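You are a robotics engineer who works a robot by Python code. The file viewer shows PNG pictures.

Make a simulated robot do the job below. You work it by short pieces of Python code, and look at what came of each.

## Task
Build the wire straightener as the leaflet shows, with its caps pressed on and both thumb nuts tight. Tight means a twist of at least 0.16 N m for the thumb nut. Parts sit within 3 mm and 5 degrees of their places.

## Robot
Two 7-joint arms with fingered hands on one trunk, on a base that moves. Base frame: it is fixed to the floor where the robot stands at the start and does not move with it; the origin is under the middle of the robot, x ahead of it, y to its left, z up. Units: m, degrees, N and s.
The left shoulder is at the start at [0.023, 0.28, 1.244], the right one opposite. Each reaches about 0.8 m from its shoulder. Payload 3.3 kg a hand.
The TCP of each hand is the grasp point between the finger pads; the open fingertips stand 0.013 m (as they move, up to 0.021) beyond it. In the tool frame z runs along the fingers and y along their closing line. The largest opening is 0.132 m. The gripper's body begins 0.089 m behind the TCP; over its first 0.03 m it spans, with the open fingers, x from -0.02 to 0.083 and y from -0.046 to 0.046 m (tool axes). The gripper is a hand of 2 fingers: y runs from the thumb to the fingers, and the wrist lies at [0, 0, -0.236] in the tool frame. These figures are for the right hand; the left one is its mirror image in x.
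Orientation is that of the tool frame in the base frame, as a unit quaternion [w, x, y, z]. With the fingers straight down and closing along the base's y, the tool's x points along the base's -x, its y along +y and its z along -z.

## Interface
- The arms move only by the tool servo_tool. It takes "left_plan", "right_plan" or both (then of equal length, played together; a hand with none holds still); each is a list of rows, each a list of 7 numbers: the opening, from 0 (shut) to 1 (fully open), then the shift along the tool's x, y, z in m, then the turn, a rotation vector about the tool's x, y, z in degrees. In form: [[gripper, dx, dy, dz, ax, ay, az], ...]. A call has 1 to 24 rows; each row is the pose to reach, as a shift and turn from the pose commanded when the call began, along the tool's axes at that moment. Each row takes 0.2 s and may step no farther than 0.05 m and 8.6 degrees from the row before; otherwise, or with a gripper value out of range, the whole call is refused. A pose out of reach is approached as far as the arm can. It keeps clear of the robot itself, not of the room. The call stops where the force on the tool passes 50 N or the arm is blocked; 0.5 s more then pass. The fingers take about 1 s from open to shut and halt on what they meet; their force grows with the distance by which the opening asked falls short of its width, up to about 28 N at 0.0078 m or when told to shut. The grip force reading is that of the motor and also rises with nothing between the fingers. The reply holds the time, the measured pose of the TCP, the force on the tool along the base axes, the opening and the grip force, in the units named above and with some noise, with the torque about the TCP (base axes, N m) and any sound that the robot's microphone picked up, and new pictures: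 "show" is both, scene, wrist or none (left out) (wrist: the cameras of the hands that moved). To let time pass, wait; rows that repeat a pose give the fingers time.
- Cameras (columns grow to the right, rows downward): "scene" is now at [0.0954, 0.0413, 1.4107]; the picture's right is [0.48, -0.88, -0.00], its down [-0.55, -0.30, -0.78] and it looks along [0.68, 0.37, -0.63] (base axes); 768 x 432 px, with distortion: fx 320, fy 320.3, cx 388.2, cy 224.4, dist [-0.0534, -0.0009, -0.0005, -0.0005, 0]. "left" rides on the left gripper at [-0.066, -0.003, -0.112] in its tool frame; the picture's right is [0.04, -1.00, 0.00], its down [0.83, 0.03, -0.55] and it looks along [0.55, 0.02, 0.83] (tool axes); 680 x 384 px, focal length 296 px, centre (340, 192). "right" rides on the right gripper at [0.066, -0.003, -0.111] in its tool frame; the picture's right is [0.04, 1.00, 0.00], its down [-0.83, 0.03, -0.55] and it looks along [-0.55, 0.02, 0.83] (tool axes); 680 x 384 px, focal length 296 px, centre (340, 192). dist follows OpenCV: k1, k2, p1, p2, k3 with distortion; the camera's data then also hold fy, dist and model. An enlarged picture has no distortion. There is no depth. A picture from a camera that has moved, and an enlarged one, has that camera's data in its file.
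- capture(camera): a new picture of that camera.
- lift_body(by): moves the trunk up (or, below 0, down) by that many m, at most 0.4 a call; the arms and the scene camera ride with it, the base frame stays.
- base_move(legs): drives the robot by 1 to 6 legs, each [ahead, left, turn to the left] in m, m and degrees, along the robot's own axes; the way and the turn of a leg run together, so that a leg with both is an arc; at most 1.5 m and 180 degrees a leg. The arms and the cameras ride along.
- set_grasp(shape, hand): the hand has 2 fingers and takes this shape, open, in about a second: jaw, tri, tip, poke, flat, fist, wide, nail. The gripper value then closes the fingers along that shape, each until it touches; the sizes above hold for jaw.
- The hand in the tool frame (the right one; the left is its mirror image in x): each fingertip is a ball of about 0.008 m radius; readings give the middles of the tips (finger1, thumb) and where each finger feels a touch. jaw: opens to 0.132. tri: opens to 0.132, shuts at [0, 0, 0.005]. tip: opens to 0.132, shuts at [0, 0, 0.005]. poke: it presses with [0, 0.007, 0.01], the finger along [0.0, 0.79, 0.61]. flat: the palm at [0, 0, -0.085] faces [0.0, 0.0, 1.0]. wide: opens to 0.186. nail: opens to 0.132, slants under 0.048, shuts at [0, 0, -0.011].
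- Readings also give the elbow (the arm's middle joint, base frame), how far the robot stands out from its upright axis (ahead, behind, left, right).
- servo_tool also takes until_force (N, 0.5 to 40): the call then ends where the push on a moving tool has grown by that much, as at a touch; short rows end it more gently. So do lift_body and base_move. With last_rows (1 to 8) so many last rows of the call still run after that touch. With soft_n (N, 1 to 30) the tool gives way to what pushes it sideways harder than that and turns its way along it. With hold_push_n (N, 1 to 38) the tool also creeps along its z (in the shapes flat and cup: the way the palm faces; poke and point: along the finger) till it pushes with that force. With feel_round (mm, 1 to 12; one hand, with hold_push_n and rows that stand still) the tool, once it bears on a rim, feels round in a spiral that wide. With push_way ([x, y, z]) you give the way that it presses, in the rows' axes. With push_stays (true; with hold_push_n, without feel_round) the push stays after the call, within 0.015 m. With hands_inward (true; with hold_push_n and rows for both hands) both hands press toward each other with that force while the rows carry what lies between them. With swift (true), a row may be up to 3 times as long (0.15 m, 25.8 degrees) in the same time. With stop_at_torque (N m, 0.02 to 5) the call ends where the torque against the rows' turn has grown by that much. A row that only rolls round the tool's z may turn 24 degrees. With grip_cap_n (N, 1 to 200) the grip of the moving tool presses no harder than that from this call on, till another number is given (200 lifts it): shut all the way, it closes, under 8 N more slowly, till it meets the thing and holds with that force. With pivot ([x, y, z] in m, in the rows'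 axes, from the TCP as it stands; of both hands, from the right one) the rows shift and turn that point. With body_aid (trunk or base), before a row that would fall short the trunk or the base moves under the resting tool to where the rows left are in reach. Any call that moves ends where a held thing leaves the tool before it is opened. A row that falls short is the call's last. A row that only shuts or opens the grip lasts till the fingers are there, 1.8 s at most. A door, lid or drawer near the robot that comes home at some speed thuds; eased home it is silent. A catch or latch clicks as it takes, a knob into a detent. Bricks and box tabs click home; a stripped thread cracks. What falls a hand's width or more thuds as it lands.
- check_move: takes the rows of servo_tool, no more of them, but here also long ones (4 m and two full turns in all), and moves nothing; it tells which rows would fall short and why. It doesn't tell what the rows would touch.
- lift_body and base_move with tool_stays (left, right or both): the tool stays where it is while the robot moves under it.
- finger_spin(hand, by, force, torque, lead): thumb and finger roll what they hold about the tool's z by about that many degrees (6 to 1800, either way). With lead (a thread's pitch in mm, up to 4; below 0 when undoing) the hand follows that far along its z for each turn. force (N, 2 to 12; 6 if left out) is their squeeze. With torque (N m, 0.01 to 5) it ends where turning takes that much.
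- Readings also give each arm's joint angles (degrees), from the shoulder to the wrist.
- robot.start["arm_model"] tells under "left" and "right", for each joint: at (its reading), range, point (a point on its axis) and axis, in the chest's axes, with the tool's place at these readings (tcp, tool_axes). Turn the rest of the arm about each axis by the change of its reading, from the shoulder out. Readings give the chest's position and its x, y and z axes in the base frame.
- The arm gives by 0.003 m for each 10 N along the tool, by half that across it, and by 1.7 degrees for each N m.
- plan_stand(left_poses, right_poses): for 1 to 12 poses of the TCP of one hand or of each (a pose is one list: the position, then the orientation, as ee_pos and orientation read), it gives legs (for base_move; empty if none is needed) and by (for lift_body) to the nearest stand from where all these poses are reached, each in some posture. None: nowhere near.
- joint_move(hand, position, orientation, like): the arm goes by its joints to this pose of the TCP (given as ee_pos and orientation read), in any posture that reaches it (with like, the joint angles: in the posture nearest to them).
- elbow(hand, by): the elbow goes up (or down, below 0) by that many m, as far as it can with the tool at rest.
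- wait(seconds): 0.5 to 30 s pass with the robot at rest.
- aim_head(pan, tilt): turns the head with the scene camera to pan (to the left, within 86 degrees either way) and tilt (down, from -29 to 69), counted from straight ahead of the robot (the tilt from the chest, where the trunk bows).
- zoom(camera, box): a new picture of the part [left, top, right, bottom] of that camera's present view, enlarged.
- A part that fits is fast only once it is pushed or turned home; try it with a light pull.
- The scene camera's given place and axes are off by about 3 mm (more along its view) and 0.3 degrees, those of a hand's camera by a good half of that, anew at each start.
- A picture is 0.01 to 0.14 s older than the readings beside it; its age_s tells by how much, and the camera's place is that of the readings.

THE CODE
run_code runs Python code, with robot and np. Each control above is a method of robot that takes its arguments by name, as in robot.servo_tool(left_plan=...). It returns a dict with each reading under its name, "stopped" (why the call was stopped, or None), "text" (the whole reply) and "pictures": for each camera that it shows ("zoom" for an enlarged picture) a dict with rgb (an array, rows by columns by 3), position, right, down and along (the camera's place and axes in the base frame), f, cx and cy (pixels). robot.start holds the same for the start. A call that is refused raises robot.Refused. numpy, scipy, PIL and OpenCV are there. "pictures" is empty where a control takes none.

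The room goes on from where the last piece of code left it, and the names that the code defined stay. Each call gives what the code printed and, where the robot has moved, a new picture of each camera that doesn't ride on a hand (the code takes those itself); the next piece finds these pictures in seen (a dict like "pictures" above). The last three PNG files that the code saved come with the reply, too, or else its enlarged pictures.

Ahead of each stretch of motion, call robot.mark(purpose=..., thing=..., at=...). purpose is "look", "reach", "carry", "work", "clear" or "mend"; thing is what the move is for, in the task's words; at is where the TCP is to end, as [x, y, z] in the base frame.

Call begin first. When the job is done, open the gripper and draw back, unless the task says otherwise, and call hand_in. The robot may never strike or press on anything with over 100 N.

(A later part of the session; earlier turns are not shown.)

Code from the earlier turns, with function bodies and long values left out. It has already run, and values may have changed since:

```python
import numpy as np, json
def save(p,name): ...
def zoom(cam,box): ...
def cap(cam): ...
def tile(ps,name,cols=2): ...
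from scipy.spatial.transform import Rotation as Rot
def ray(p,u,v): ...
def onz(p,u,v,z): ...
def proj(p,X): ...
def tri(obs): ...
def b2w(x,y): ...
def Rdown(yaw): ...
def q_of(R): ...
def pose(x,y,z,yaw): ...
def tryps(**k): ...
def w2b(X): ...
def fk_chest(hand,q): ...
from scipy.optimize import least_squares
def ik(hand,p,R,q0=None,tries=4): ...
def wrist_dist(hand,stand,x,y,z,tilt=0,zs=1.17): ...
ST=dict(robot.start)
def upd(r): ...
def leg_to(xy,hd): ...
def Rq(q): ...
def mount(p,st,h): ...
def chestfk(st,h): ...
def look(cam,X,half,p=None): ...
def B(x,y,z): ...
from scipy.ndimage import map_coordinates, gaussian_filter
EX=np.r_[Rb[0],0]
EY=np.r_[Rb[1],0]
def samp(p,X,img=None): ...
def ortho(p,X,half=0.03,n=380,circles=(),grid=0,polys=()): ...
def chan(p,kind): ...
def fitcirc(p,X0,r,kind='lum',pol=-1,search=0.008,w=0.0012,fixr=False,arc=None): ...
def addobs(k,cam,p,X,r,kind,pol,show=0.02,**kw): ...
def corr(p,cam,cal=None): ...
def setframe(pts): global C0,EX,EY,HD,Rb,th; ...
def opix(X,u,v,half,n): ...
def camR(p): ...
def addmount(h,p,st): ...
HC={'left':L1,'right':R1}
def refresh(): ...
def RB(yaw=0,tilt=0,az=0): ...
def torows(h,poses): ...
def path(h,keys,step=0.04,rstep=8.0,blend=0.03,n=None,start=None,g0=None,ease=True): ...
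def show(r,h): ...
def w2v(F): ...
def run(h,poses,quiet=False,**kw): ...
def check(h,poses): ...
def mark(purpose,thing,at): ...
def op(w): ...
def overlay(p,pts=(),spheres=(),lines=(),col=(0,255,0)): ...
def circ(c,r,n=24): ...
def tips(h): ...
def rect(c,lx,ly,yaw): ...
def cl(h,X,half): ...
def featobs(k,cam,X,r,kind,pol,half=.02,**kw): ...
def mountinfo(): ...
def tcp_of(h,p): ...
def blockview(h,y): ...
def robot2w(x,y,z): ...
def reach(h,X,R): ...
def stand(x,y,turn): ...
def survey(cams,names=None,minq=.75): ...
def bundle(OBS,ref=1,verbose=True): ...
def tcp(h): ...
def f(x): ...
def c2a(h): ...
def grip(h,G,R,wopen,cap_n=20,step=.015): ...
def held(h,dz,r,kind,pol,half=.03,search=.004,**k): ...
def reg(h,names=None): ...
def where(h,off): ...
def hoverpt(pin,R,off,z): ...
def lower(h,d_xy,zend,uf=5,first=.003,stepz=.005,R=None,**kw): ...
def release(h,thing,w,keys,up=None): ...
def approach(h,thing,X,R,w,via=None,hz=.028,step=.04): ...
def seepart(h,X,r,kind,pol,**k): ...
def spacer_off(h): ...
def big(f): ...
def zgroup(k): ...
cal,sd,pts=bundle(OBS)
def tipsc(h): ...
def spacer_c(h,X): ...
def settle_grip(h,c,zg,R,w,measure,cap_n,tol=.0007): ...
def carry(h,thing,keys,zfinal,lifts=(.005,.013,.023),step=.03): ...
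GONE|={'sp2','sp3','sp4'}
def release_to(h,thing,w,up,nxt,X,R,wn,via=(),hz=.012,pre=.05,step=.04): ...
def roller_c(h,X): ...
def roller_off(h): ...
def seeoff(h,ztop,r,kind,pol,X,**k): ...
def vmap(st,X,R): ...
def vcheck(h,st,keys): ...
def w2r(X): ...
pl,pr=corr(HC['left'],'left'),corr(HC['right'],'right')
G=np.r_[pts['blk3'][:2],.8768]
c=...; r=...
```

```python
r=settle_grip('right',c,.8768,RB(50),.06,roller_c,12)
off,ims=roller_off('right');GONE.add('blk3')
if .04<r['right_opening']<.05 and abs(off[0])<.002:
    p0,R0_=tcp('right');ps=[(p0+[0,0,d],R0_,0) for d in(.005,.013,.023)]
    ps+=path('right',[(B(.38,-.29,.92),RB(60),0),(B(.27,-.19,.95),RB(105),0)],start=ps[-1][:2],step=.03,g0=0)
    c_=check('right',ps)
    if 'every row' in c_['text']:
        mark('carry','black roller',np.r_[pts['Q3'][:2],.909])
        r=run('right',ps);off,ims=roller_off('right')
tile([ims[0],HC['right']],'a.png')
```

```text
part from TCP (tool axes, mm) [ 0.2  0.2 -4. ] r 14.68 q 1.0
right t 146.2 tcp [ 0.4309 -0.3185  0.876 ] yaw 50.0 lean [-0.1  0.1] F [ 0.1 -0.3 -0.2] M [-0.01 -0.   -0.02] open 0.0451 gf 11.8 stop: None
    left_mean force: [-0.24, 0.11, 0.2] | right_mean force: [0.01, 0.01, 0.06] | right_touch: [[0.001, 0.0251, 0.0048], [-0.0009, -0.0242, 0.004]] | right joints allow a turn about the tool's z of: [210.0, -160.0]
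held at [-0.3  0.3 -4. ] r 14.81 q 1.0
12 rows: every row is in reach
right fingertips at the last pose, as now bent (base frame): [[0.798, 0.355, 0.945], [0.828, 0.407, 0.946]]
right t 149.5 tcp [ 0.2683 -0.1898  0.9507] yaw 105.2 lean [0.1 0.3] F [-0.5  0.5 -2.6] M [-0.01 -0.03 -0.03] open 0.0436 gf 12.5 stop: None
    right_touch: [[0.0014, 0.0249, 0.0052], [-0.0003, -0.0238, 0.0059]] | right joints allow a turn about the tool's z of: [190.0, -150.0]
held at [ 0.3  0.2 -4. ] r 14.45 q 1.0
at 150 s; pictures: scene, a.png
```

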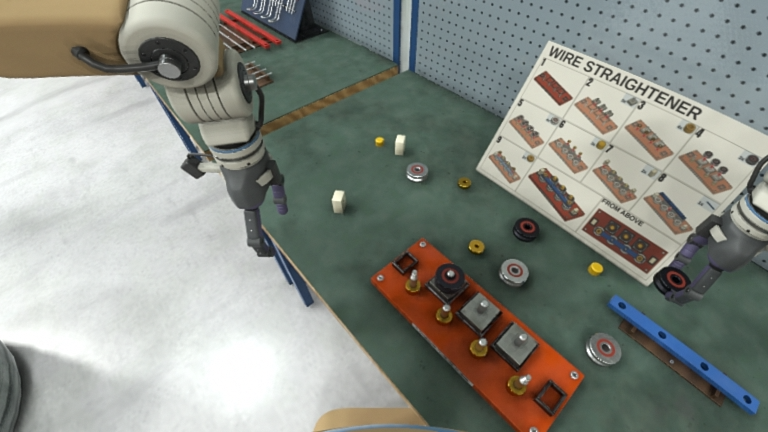

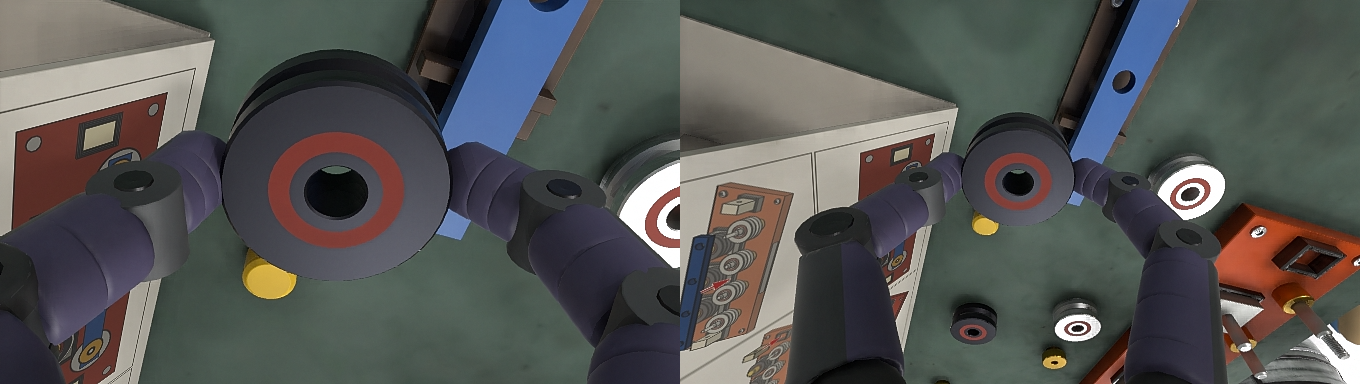

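```python
def ringpose(h,dz=.004,raw=None,radii=None,verbose=True):
    T,R=tcp_of(h,HC[h]);raw=raw or look(h,T+[0,0,dz],.03,HC[h]);p=corr(raw,h)
    img=p['rgb'].astype(np.float32);img=img[...,0]-img[...,1]
    c,rr,q=fitcirc(p,T+[0,0,dz],.0143,'red',-1,search=.005)
    ang=np.linspace(0,2*np.pi,90,endpoint=False);D=np.cos(ang)[:,None]*EX+np.sin(ang)[:,None]*EY;t=np.linspace(-.002,.002,81);E=[]
    for r0,pol in((rr-.0002,-1),(rr*.68,1)):
        o=gaussian_filter(samp(p,c[None,None]+(r0+t)[None,:,None]*D[:,None,:],img),(0,2));g=pol*np.gradient(o,axis=1)
        g=np.maximum(g-.5*g.max(1,keepdims=True),0);e=r0+(g*t).sum(1)/(g.sum(1)+1e-9);ok=np.ptp(o,axis=1)>.6*np.median(np.ptp(o,axis=1))
        E.append((c+e[:,None]*D)[ok]-p['position'])
    radii=radii or RING
    def f(x):
        cc=T+R.apply(x[:3]);n=R.apply([x[3],x[4],1]);n/=np.linalg.norm(n);res=[]
        for d,r0,s in zip(E,radii,(1,-1)):
            P=p['position']+d*(((cc-p['position'])@n)/(d@n))[:,None];res.append((np.linalg.norm(P-cc,axis=1)-r0-s*x[5])*1e3)
        return np.concatenate(res)
    s=least_squares(f,np.r_[R.inv().apply(c-T),0,0,0],x_scale=[1e-3]*3+[.01,.01,1e-3],loss='cauchy',f_scale=.1);x=s.x
    if verbose: print('ring at',(x[:3]*1e3).round(1),'tilt',np.degrees(x[3:5]).round(1),'edge',round(x[5]*1e3,2),'rms',round(np.sqrt(np.mean(s.fun**2)),3),'raw radii',[round(float(np.median(np.linalg.norm(d+p['position']-c,axis=1)))*1e3,2) for d in E])
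    return x[:3],x[3:5],raw
RING=(.0142,.0098)
x,tl,raw=ringpose('right')
# reference: a roller lying on the bench, seen by the same camera
for k in('sil4','blk2'):
    raw=look('right',pts[k],.03,HC['right']);p=corr(raw,'right');img=p['rgb'].astype(np.float32)
for k in('sil2','blk2','sil4'):
    p=cl('scene',pts[k],.03);p2=dict(p);a=p['rgb'].astype(np.float32);p2['rgb']=np.repeat((a[...,:1]-a[...,1:2]),3,2)
    print(k,[round(fitcirc(p2,pts[k],r0,'r',pol,search=.002)[1]*1e3,2) for r0,pol in((.0142,-1),(.0098,1))])
```

```text
ring at [ 1.1  0.3 -5.4] tilt [-0.  -0.3] edge 0.01 rms 0.018 raw radii [14.42, 9.93]
sil2 [np.float64(14.4), np.float64(10.03)]
blk2 [np.float64(14.57), np.float64(9.9)]
sil4 [np.float64(14.46), np.float64(9.99)]
at 150 s; pictures: 1065_zoom.png, 1067_zoom.png, 1069_zoom.png
```

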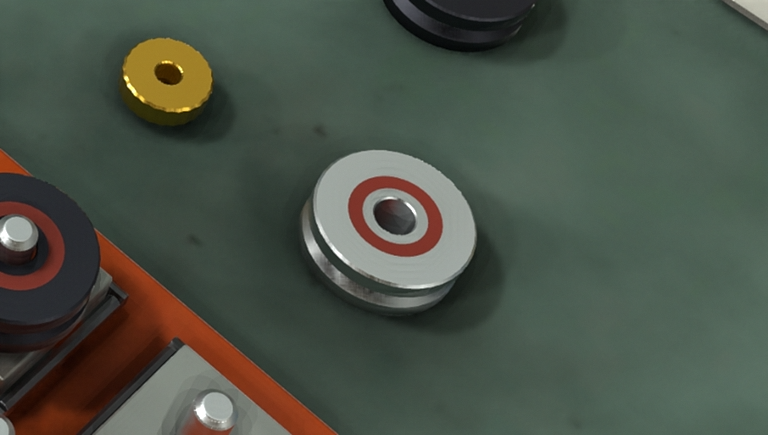

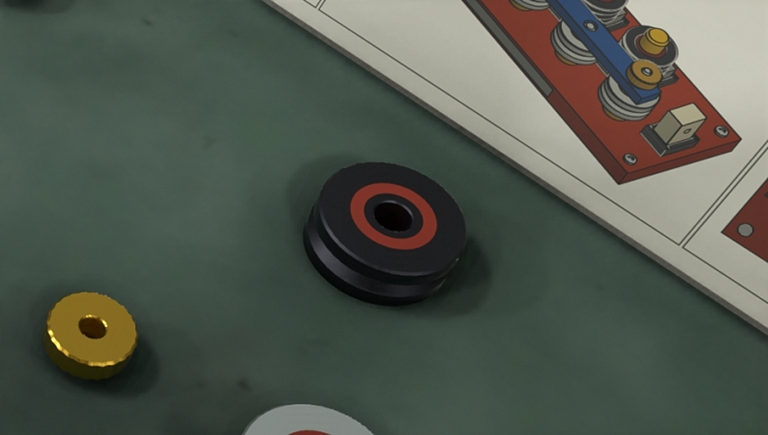

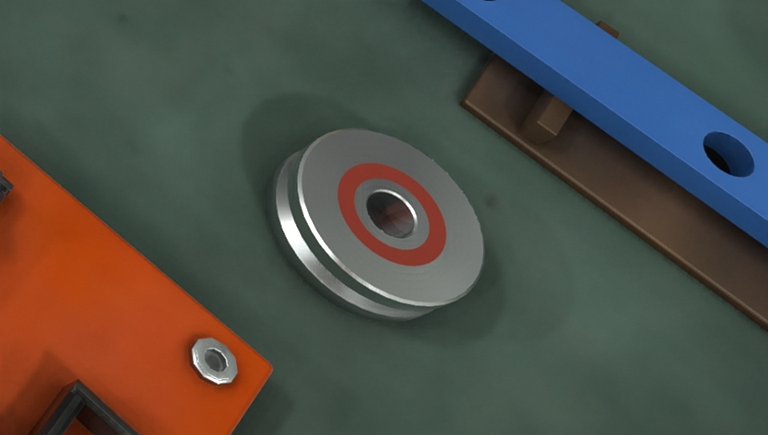

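```python
RING=(.01445,.00998)
def roller_off(h):
    x,tl,raw=ringpose(h);return x,[raw]
off,ims=roller_off('right')
r=stand(-.32,.02,25)
if not r['stopped']:
    print(w2b(tcp('right')[0]))
    H=hoverpt('Q3',RB(90),off,.946)
    ps=path('right',[(B(.085,-.10,.955),RB(90),0),(H+.03*EX+[0,0,.012],None,0),(H,None,0)],step=.03)
    c_=check('right',ps+[(H-[0,0,.04],RB(90),0)])
    if 'every row' in c_['text']:
        r=run('right',ps)
        if not r['stopped']:
            off,ims=roller_off('right');X=where('right',off);print('error',w2v(X-pts['Q3'])*1e3)
tile([ims[0],HC['right']],'a.png')
```

```text
ring at [-0.1  0.3 -3.5] tilt [-0.  -0.3] edge 0.02 rms 0.019 raw radii [14.42, 9.93]
stand [-0.3197  0.0213] 25.1 t 151.2 None
[ 0.1701 -0.2555  0.9505]
11 rows: every row is in reach
right fingertips at the last pose, as now bent (base frame): [[0.533, 0.272, 0.901], [0.576, 0.314, 0.901]]
right t 154.2 tcp [ 0.0237 -0.0727  0.9472] yaw 90.1 lean [-0.  -0.2] F [-0.   0.1 -2.9] M [ 0.01  0.01 -0.03] open 0.043 gf 12.3 stop: None
    right_touch: [[0.0014, 0.0249, 0.0052], [-0.0006, -0.0236, 0.0046]] | right joints allow a turn about the tool's z of: [130.0, -200.0]
ring at [-0.3  0.1 -3.2] tilt [ 0.1 -0.3] edge 0.02 rms 0.016 raw radii [14.35, 9.86]
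reg [0.7 1.5 1.4] [('P2', [-0.1, 3.2]), ('P4', [0.3, 1.9]), ('Q2', [0.5, 2.9]), ('blk2', [3.1, 3.5]), ('sBL', [1.3, 4.3]), ('sFL', [0.4, 3.9])]
error [-1.0464 -0.5588 24.3176]
at 154 s; pictures: scene, a.png
```

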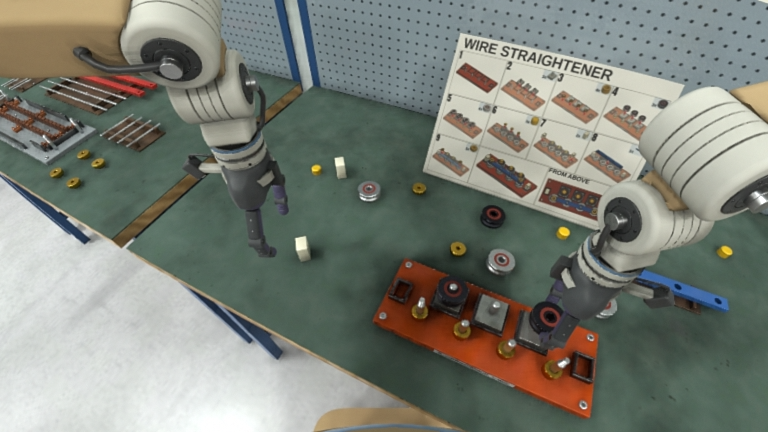

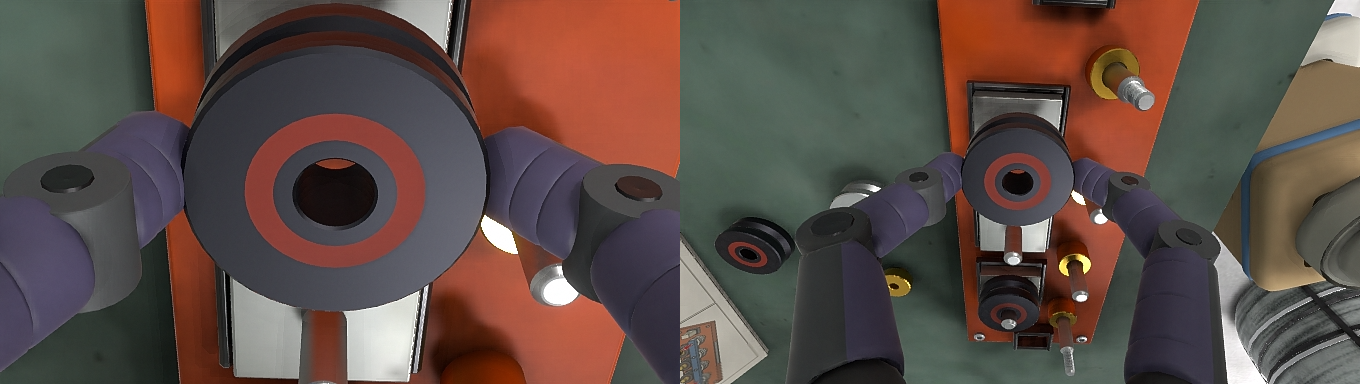

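```python
r=lower('right',pts['Q3']-X,.907,uf=7)
a=cl('right',tcp('right')[0],.04);ringpose('right')
if tcp('right')[0][2]<.9125:
    G=np.r_[pts['blk2'][:2],.8768]
    r=release_to('right','black roller',.058,.962,'black roller',G,RB(35),.068,via=[(B(.12,-.04,.962),RB(70),op(.064))],pre=.04)
    if r: c=roller_c('right',G)
tile([a,HC['right']],'a.png')
```

```text
right t 156.7 tcp [ 0.0256 -0.0707  0.9112] yaw 90.1 lean [-0.1 -0.2] F [-0.6  0.1 -0.7] M [0.03 0.06 0.  ] open 0.043 gf 12.0 stop: stopped in row 9 (right hand): the force on the tool changed by as much as was asked; the commanded pose now lies on the row's line, as far along as the tool got
    right_touch: [[0.001, 0.0245, 0.0051], [-0.0007, -0.0236, 0.0045]] | right joints allow a turn about the tool's z of: [140.0, -200.0] | stopped in row 9 (right hand): the force on the tool changed by as much as was asked; the commanded pose now lies on the row's line, as far along as the tool got
ring at [-0.   0.4 -4. ] tilt [-0.3 -0.2] edge 0.02 rms 0.383 raw radii [14.48, 9.99]
right t 161.5 tcp [0.2445 0.0491 0.8895] yaw 35.1 lean [0.1 0.2] F [-0.1  0.2 -0.4] M [-0.01 -0.01 -0.02] open 0.0666 gf 0.2 stop: None
    right joints allow a turn about the tool's z of: [160.0, -220.0]
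part from TCP (tool axes, mm) [-0.7  1.4  8.6] r 14.74 q 1.0
at 162 s; pictures: scene, a.png
```

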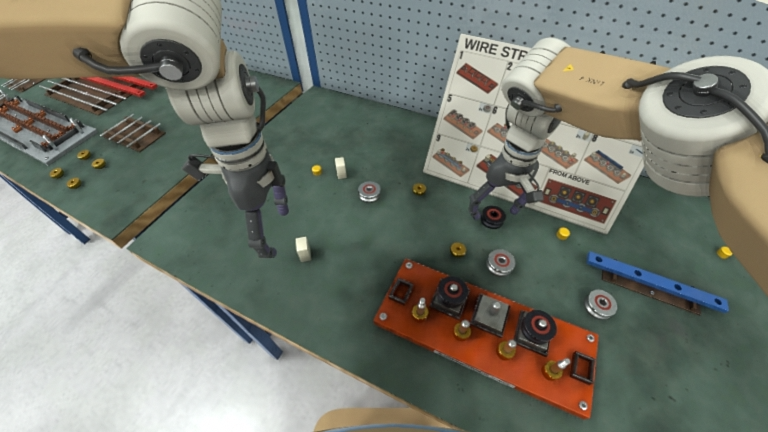

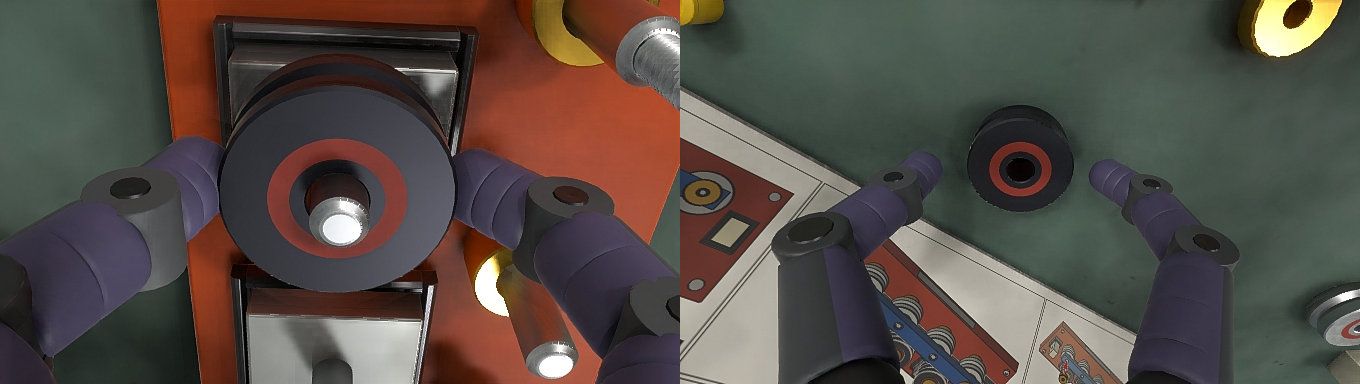

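```python
r=settle_grip('right',c,.8768,RB(35),.06,roller_c,12)
off,ims=roller_off('right');GONE.add('blk2')
if .04<r['right_opening']<.05 and abs(off[0])<.002:
    H=hoverpt('Q2',RB(90),off,.946)
    r=carry('right','black roller',[(B(.21,.04,.93),RB(42)),(H+.035*EX+[0,0,.014],RB(90)),(H,None)],.91)
    if r:
        off,ims=roller_off('right');X=where('right',off);print('error',w2v(X-pts['Q2'])*1e3)
tile([ims[0],HC['right']],'a.png')
```

```text
part from TCP (tool axes, mm) [-0.4 -0.3 -4.3] r 14.64 q 1.0
right t 163.8 tcp [0.2437 0.0503 0.8765] yaw 34.7 lean [-0.   0.1] F [-0.7 -0.1 -1.2] M [-0.01  0.01 -0.01] open 0.0441 gf 12.0 stop: None
    left_mean force: [-0.2, 0.08, -0.01] | right_mean force: [-0.02, -0.06, 0.11] | right_touch: [[0.0002, 0.0236, 0.0048], [-0.0013, -0.0242, 0.004]] | right joints allow a turn about the tool's z of: [150.0, -220.0]
ring at [-0.4 -0.3 -4.2] tilt [-0.  -0.2] edge 0.04 rms 0.015 raw radii [14.52, 9.96]
right t 167.5 tcp [ 0.0221 -0.0002  0.9458] yaw 90.0 lean [-0.1  0. ] F [-0.5  0.9 -2.1] M [-0.05  0.02  0.  ] open 0.0435 gf 12.0 stop: None
    right_touch: [[0.0009, 0.0244, 0.0046], [-0.0014, -0.0245, 0.0056]] | right joints allow a turn about the tool's z of: [130.0, -210.0]
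ring at [-0.5  0.1 -3.4] tilt [ 0.5 -0.3] edge 0.02 rms 0.016 raw radii [14.34, 9.87]
reg [0.2 1.4 0.5] [('P1', [0.0, 2.2]), ('P2', [-0.2, 2.1]), ('P3', [0.1, 1.5]), ('Q1', [0.2, 1.8]), ('sBL', [0.4, 2.4]), ('sFL', [0.1, 2.3]), ('sil2', [0.6, 1.8])]
error [-1.195  -0.861  24.1487]
at 168 s; pictures: scene, a.png
```

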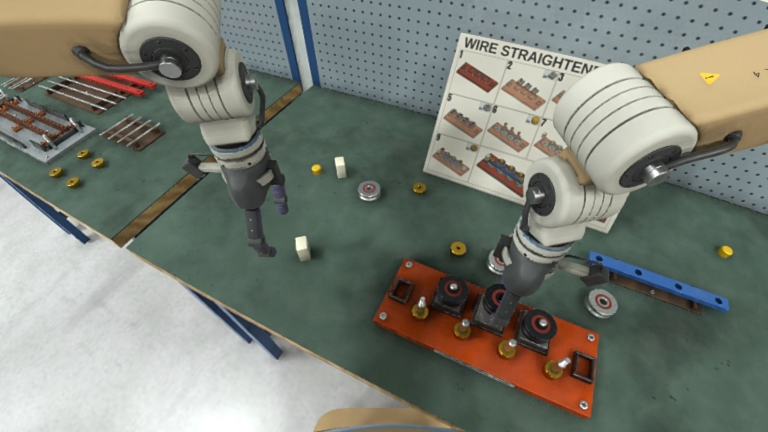

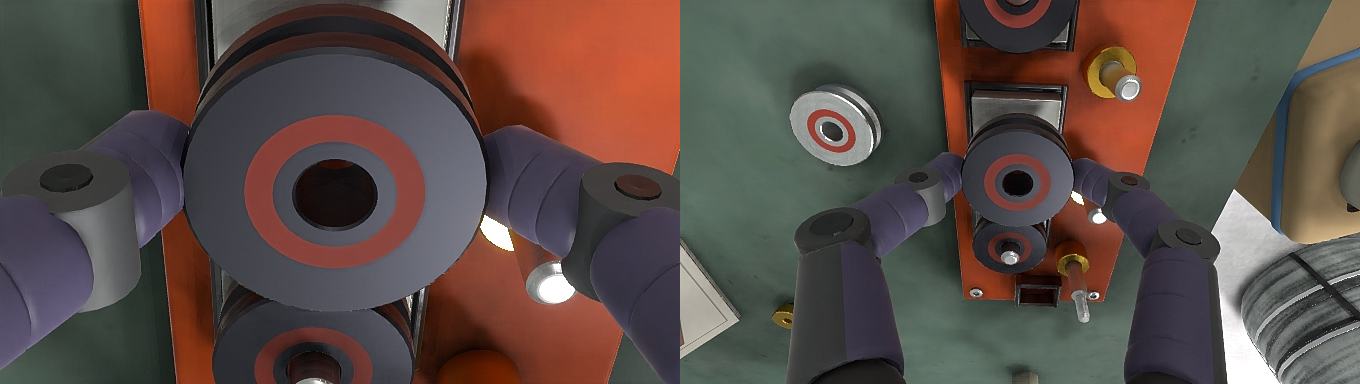

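```python
r=lower('right',pts['Q2']-X,.908,uf=7)
a=cl('right',tcp('right')[0],.04)
if tcp('right')[0][2]<.913:
    G=np.r_[pts['sil2'][:2],.8768]
    r=release_to('right','black roller',.058,.958,'silver roller',G,RB(60),.068,pre=.055)
    if r: c=roller_c('right',G)
tile([a,HC['right']],'a.png')
```

```text
right t 170.0 tcp [0.0239 0.0015 0.9116] yaw 90.0 lean [-0. -0.] F [-0.6 -0.3 -1.3] M [ 0.03 -0.03  0.03] open 0.0435 gf 11.8 stop: stopped in row 8 (right hand): the force on the tool changed by as much as was asked; the commanded pose now lies on the row's line, as far along as the tool got
    right_touch: [[0.0005, 0.025, 0.0048], [-0.0011, -0.0238, 0.0047]] | right joints allow a turn about the tool's z of: [140.0, -210.0] | stopped in row 8 (right hand): the force on the tool changed by as much as was asked; the commanded pose now lies on the row's line, as far along as the tool got
right t 173.5 tcp [0.1391 0.0086 0.8892] yaw 60.3 lean [-0.1 -0.2] F [-0.8 -0.1  1.1] M [0.05 0.02 0.  ] open 0.068 gf 0.0 stop: None
    right joints allow a turn about the tool's z of: [140.0, -220.0]
part from TCP (tool axes, mm) [-0.9 -0.3  8.3] r 14.44 q 1.0
at 173 s; pictures: scene, a.png
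```

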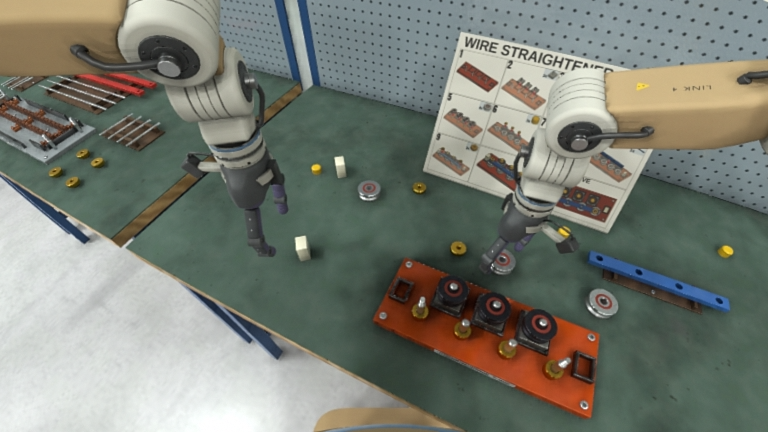

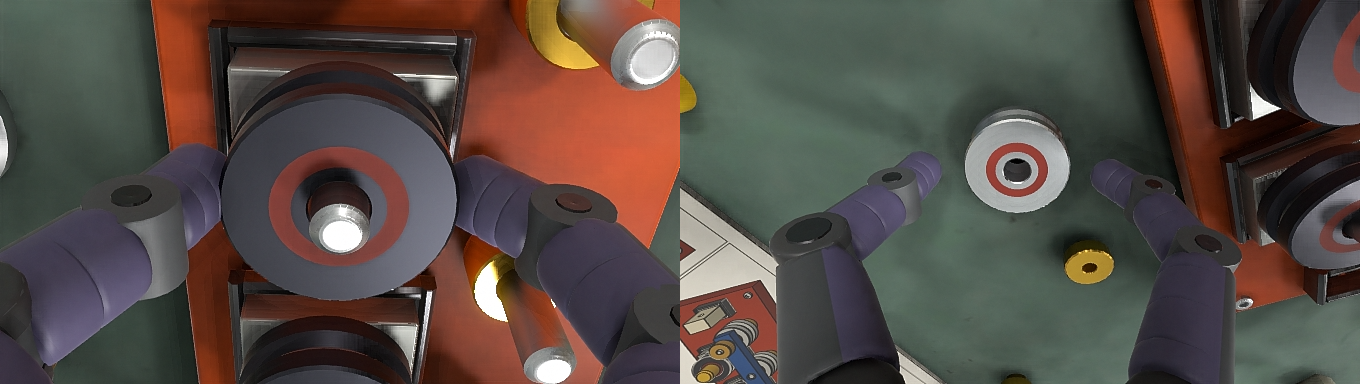

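```python
for k in('Q1','Q2','Q3'):
    o,c_,rr,q,im=featobs(k,'scene',pts[k],.004,'lum',0,search=.003,w=.0008);print(k,(w2v(c_-pts[k])*1e3).round(1),round(rr*1e3,2),q,end='; ')
    o,c2,rr,q,im=featobs(k,'scene',np.r_[pts[k][:2],.914],.0145,'red',-1,search=.003);print('ring',(w2v(c2-c_)*1e3).round(1),q)
r=settle_grip('right',c,.8778,RB(60),.06,roller_c,12)
off,ims=roller_off('right');GONE.add('sil2')
if .04<r['right_opening']<.05 and abs(off[0])<.002:
    H=hoverpt('P2',RB(90),off,.947)
    r=carry('right','silver roller',[(B(.135,.01,.945),RB(63)),(H+.04*EX+[0,0,.012],RB(90)),(H,None)],.911)
    if r:
        off,ims=roller_off('right');X=where('right',off);print('error',w2v(X-pts['P2'])*1e3)
tile([ims[0],HC['right']],'a.png')
```

```text
Q1 [-0.5  0.2  0. ] 4.05 0.7638888888888888; ring [  1.   -0.  -10.8] 1.0
Q2 [-0.4  0.4  0. ] 4.06 0.6527777777777778; ring [  0.8   0.3 -10.8] 1.0
Q3 [-0.1  1.   0. ] 3.88 0.8611111111111112; ring [  0.7  -0.2 -10.8] 1.0
part from TCP (tool axes, mm) [-0.5 -0.1 -3. ] r 14.42 q 1.0
right t 175.5 tcp [0.1392 0.0079 0.8776] yaw 59.8 lean [-0.1 -0.1] F [ 0.4 -0.6  0.7] M [-0.01  0.01  0.  ] open 0.0443 gf 11.6 stop: None
    left_mean force: [0.01, -0.13, 0.24] | right_mean force: [0.14, 0.21, -0.02] | right_touch: [[-0.001, 0.025, 0.0052], [0.0007, -0.0243, 0.0032]] | right joints allow a turn about the tool's z of: [140.0, -220.0]
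ring at [-0.7 -0.  -3.3] tilt [-0.3 -0.1] edge -0.02 rms 0.015 raw radii [14.34, 9.93]
right t 178.3 tcp [-0.0266  0.0364  0.9457] yaw 89.6 lean [0.3 0. ] F [-0.8 -0.  -2.1] M [-0.01 -0.02 -0.01] open 0.0437 gf 12.3 stop: None
    right_touch: [[-0.0005, 0.0243, 0.005], [0.001, -0.0236, 0.0047]] | right joints allow a turn about the tool's z of: [120.0, -220.0]
ring at [-0.9  0.1 -2.7] tilt [0.6 0.3] edge -0.07 rms 0.026 raw radii [14.16, 9.89]
reg [0.3 0.7 0.2] [('P1', [0.3, 0.8]), ('Q2', [0.3, 0.9]), ('sBL', [0.5, 1.0]), ('sFL', [0.5, 1.1])]
error [-1.0019  0.2999 23.88  ]
at 178 s; pictures: scene, a.png
```

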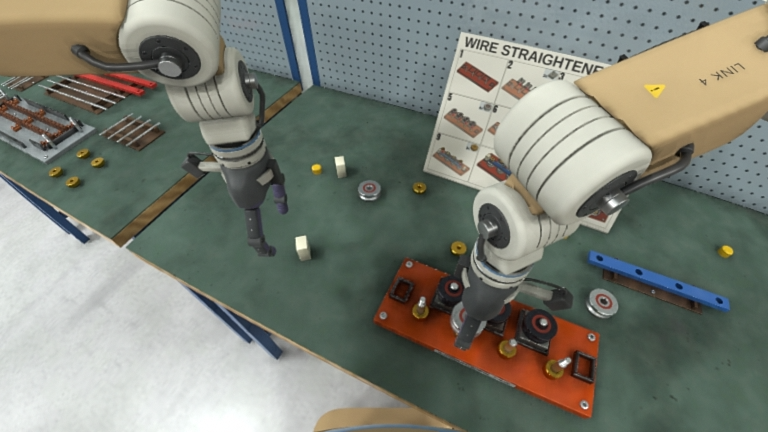

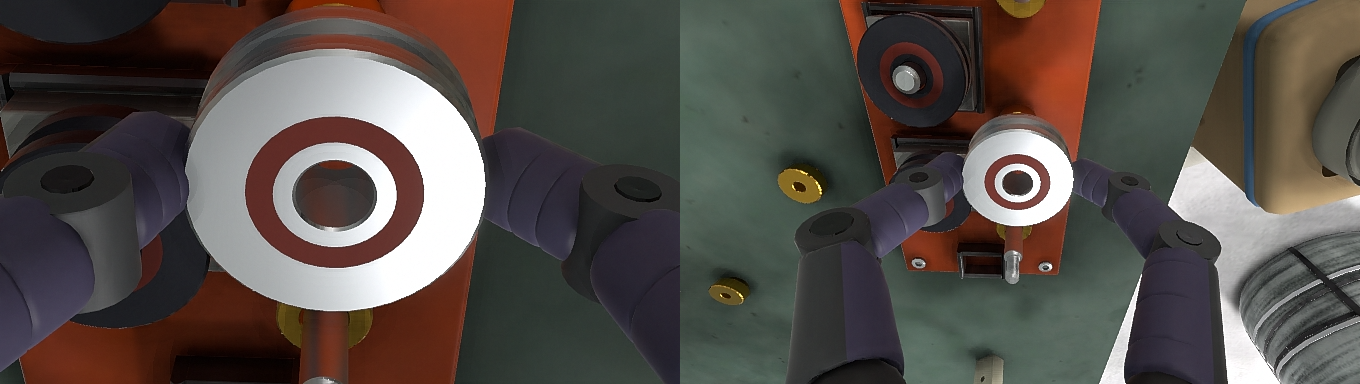

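```python
r=lower('right',pts['P2']-X,.909,uf=7)
tile([cl('right',tcp('right')[0],.04),cl('scene',tcp('right')[0],.05)],'a.png');x=ringpose('right')
```

```text
right t 180.3 tcp [-0.0251  0.0355  0.9115] yaw 90.2 lean [ 0.2 -0. ] F [-1.4  0.4  1.3] M [ 0.02 -0.02 -0.03] open 0.0436 gf 12.4 stop: None
    right_touch: [[0.0003, 0.0249, 0.0039], [0.0006, -0.0239, 0.0047]] | right joints allow a turn about the tool's z of: [120.0, -220.0]
ring at [-0.8  0.4 -3.1] tilt [0.  0.1] edge -0.07 rms 0.339 raw radii [14.26, 9.97]
at 180 s; pictures: scene, a.png
```

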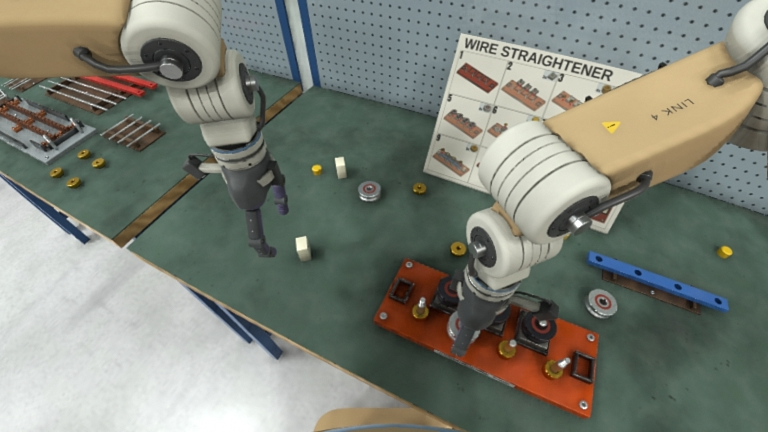

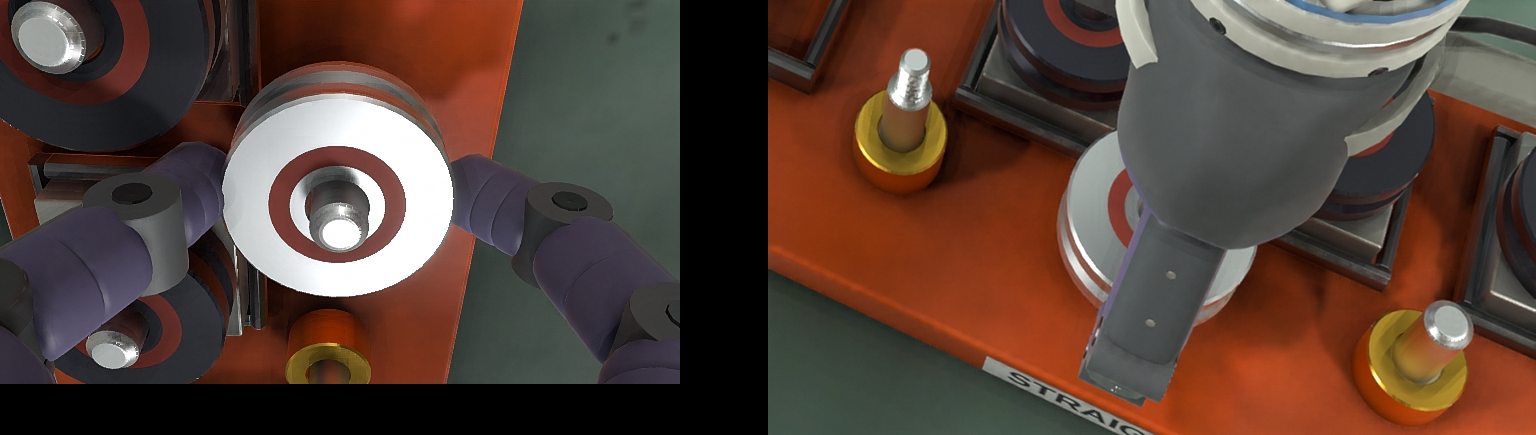

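```python
r=release('right','silver roller',.057,[(B(.04,-.02,.975),RB(100),op(.064))],up=.965)
if r and not r['stopped']:
    G=np.r_[pts['sil4'][:2],.8778];mark('reach','silver roller',G)
    r=stand(-.325,.03,-3);print(w2b(tcp('right')[0]),w2b(tcp('left')[0]))
    r=approach('right','silver roller',G,RB(40),.068,via=[(B(.11,-.175,.96),RB(45),None)],hz=.012)
    if r: c=roller_c('right',G)
tile([HC['right'],cl('scene',B(0,0,.91),.06)],'a.png')
```

```text
right t 183.0 tcp [ 0.0405 -0.022   0.9733] yaw 99.8 lean [-0.2  0.3] F [-0.1 -0.5  0.1] M [ 0.02  0.02 -0.04] open 0.0633 gf 0.0 stop: None
    right joints allow a turn about the tool's z of: [150.0, -190.0]
stand [-0.3236  0.0336] -3.2 t 184.9 None
[-0.029  -0.178   0.9731] [0.0813 0.191  0.9922]
right t 187.3 tcp [ 0.1287 -0.1763  0.8907] yaw 40.0 lean [-0.1 -0.2] F [-0.7  0.4 -0.6] M [-0.02  0.04  0.  ] open 0.0671 gf 0.0 stop: None
    right joints allow a turn about the tool's z of: [160.0, -200.0]
part from TCP (tool axes, mm) [-1.1 -1.1  9.8] r 14.45 q 1.0
at 187 s; pictures: scene, a.png
```

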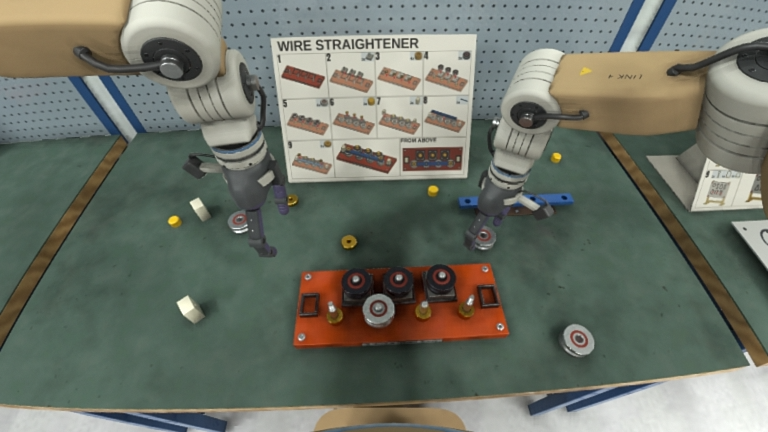

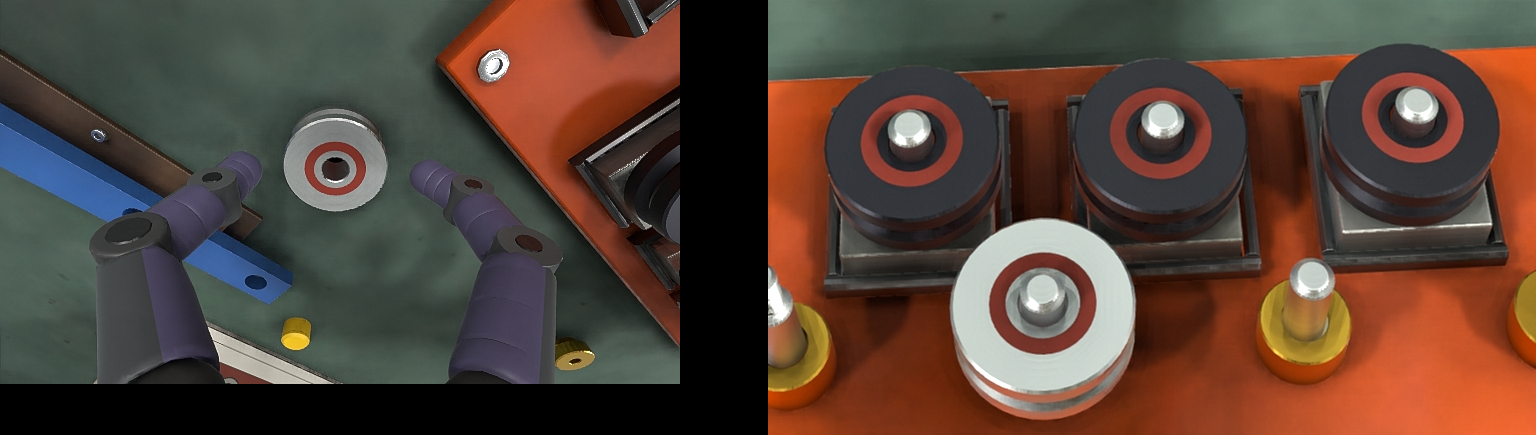

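```python
r=settle_grip('right',c,.8778,RB(40),.06,roller_c,12)
off,ims=roller_off('right');GONE.add('sil4')
if .04<r['right_opening']<.05 and abs(off[0])<.002:
    H=hoverpt('P3',RB(90),off,.947)
    r=carry('right','silver roller',[(B(.12,-.16,.945),RB(45)),(B(.06,-.055,.965),RB(80)),(H+.025*EX+[0,0,.012],RB(90)),(H,None)],.911)
    if r:
        off,ims=roller_off('right');X=where('right',off);print('error',w2v(X-pts['P3'])*1e3)
tile([ims[0],HC['right']],'a.png')
```

```text
part from TCP (tool axes, mm) [ 0.4  0.2 -4.9] r 14.3 q 1.0
trim [0.4 0.2 0. ] 1.8
right t 189.8 tcp [ 0.1299 -0.1763  0.8784] yaw 39.9 lean [0.3 0.3] F [-0.1 -0.2  0.3] M [-0.03 -0.   -0.02] open 0.044 gf 11.7 stop: None
    right_touch: [[-0.0002, 0.0238, 0.0051], [-0.0001, -0.0246, 0.0056]] | right joints allow a turn about the tool's z of: [170.0, -200.0]
ring at [-0.5 -0.1 -2.5] tilt [ 0.3 -0.1] edge -0.02 rms 0.015 raw radii [14.24, 9.86]
right t 193.7 tcp [-0.0261 -0.0373  0.9472] yaw 90.2 lean [-0.2 -0.4] F [ 0.2  0.8 -2.8] M [-0.01 -0.03 -0.04] open 0.0442 gf 12.1 stop: None
    right_touch: [[-0.0006, 0.0241, 0.005], [0.0004, -0.0241, 0.0037]] | right joints allow a turn about the tool's z of: [160.0, -190.0]
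ring at [-0.6 -0.1  1.6] tilt [ 1.8 -0.5] edge -0.07 rms 0.03 raw radii [13.5, 9.43]
reg [ 0.1  1.3 -0.1] [('Q1', [0.1, 0.9]), ('Q3', [0.4, 1.6]), ('sBL', [0.0, 1.2]), ('sFL', [-0.1, 1.1])]
error [-0.1465 -1.9436 21.1652]
at 194 s; pictures: scene, a.png
```

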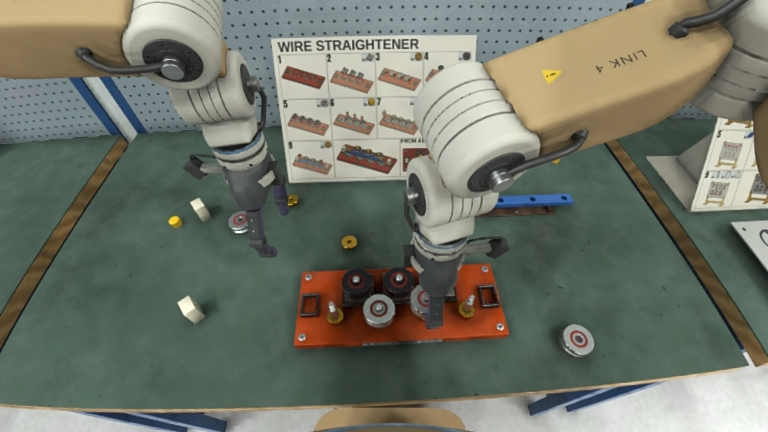

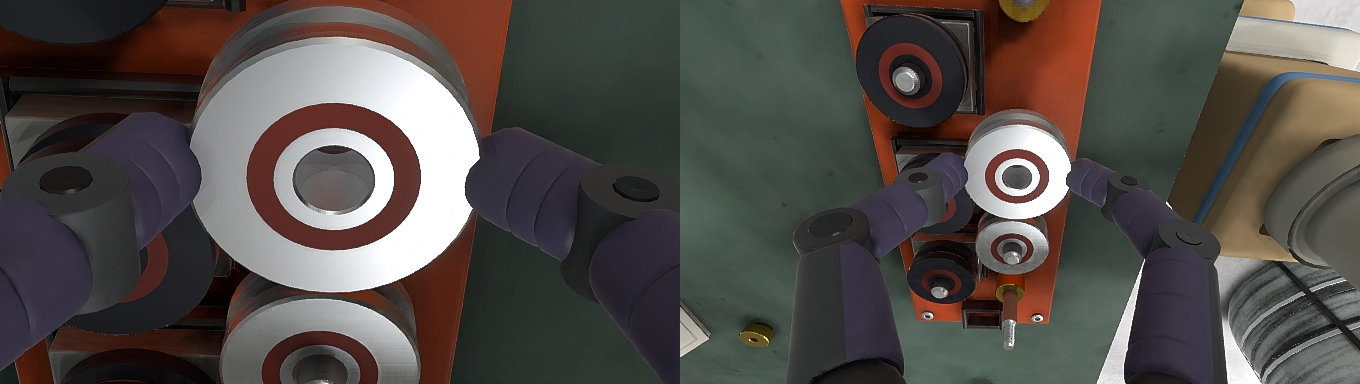

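```python
d=pts['P3']-X+.0004*EY
r=lower('right',d,.9135,uf=7,first=.0005,stepz=.004)
tile([cl('right',tcp('right')[0],.04),cl('scene',tcp('right')[0],.05)],'a.png');x=ringpose('right',dz=0)
```

```text
right t 196.6 tcp [-0.026  -0.0349  0.9157] yaw 90.1 lean [-0.1 -0.3] F [-1.3  0.2 -0.4] M [ 0.01 -0.01  0.04] open 0.0442 gf 12.5 stop: stopped in row 10 (right hand): the force on the tool changed by as much as was asked; the commanded pose now lies on the row's line, as far along as the tool got
    right_touch: [[-0.0002, 0.0243, 0.0047], [-0.0001, -0.0244, 0.0034]] | right joints allow a turn about the tool's z of: [160.0, -180.0] | stopped in row 10 (right hand): the force on the tool changed by as much as was asked; the commanded pose now lies on the row's line, as far along as the tool got
ring at [-0.3  0.   1.2] tilt [-0.2 -0.4] edge -0.06 rms 0.179 raw radii [14.22, 9.94]
at 197 s; pictures: scene, a.png
```

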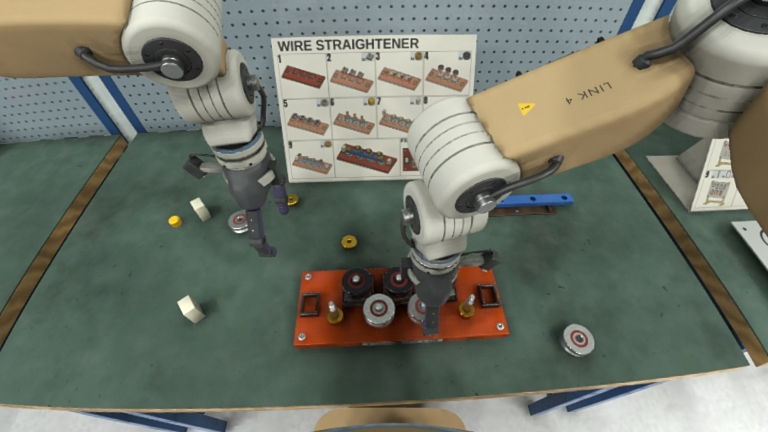

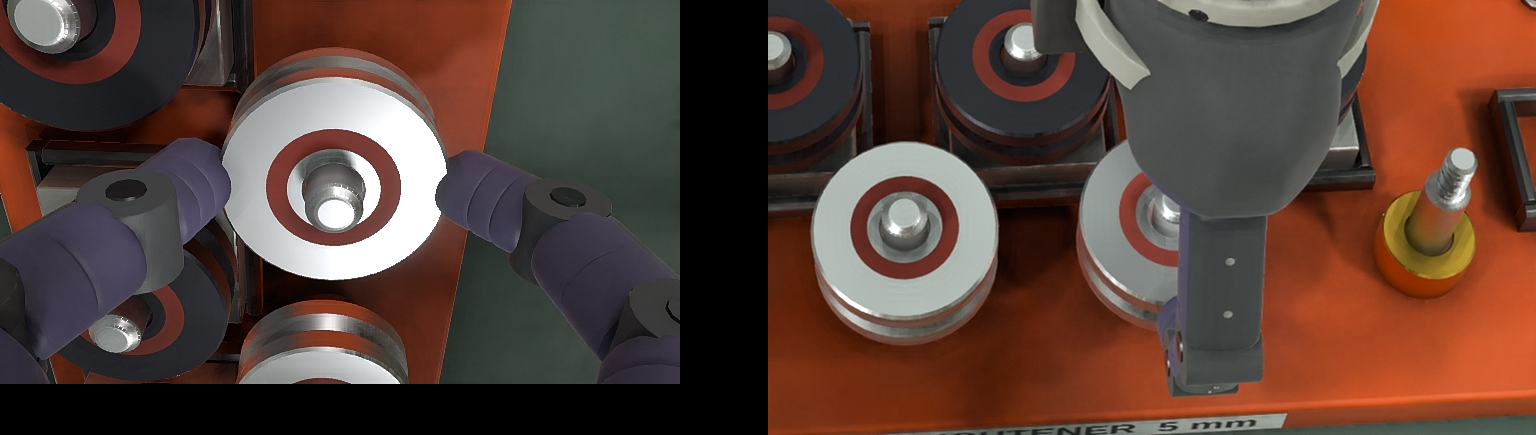

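```python
G=np.r_[pts['sil3'][:2],.8764]
r=release_to('right','silver roller',.057,.962,'silver roller',G,RB(80),.068,via=[(B(-.025,-.16,.962),None,None),(B(-.05,-.26,.93),RB(80),op(.068))],pre=.025)
if r:
    c=roller_c('right',G)
    r=settle_grip('right',c,.8764,RB(80),.06,roller_c,18)
    off,ims=roller_off('right');GONE.add('sil3')
    tile([ims[0],HC['right']],'a.png')
```

```text
right t 201.5 tcp [-0.0825 -0.2852  0.8866] yaw 79.9 lean [-0.2  0. ] F [ 0.4  0.4 -0.1] M [-0.03 -0.01  0.01] open 0.0671 gf 0.0 stop: None
    right joints allow a turn about the tool's z of: [170.0, -170.0]
part from TCP (tool axes, mm) [0.7 0.  5.7] r 14.36 q 1.0
part from TCP (tool axes, mm) [-0.6 -0.5 -4. ] r 14.43 q 1.0
right t 203.3 tcp [-0.0828 -0.2857  0.8766] yaw 80.0 lean [0.1 0.1] F [ 0.4 -0.1  0.1] M [-0.05  0.01  0.02] open 0.0433 gf 18.3 stop: None
    left_mean force: [-0.19, 0.1, -0.43] | right_mean force: [0.11, 0.16, 0.16] | right_touch: [[-0.0002, 0.0239, 0.0049], [0.0007, -0.0241, 0.0044]] | right joints allow a turn about the tool's z of: [170.0, -170.0]
ring at [-0.2 -0.4 -4.5] tilt [ 0. -0.] edge -0.03 rms 0.017 raw radii [14.5, 10.05]
at 203 s; pictures: scene, a.png
```

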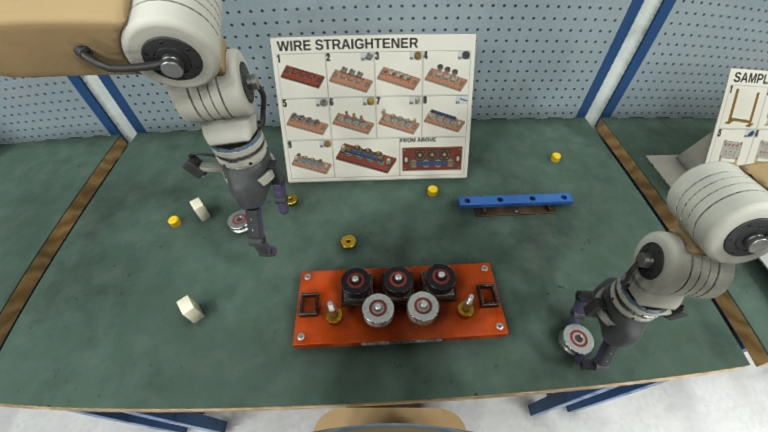

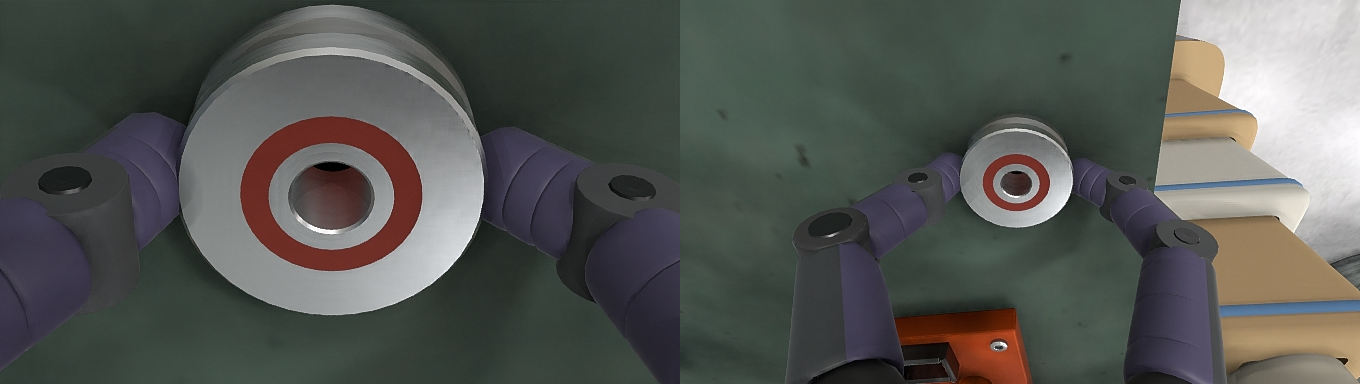

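```python
H=hoverpt('P4',RB(80),off,.963)
r=carry('right','silver roller',[(B(-.06,-.26,.925),None),(H-.045*EY+[0,0,.012],RB(80)),(H,None)],.91)
if r:
    off,ims=roller_off('right');X=where('right',off);print('error',w2v(X-pts['P4'])*1e3)
tile([ims[0],HC['right']],'a.png')
```

```text
right t 205.2 tcp [-0.0553 -0.2419  0.9349] yaw 80.0 lean [0.1 0.2] F [0.2 0.6 0.6] M [ 0.01 -0.04  0.01] open 0.0129 gf 17.7 stop: stopped in row 8 (right hand): the held thing left the tool; the commanded pose is now the measured one
    right joints allow a turn about the tool's z of: [160.0, -180.0] | stopped in row 8 (right hand): the held thing left the tool; the commanded pose is now the measured one
at 205 s; pictures: scene, a.png
```

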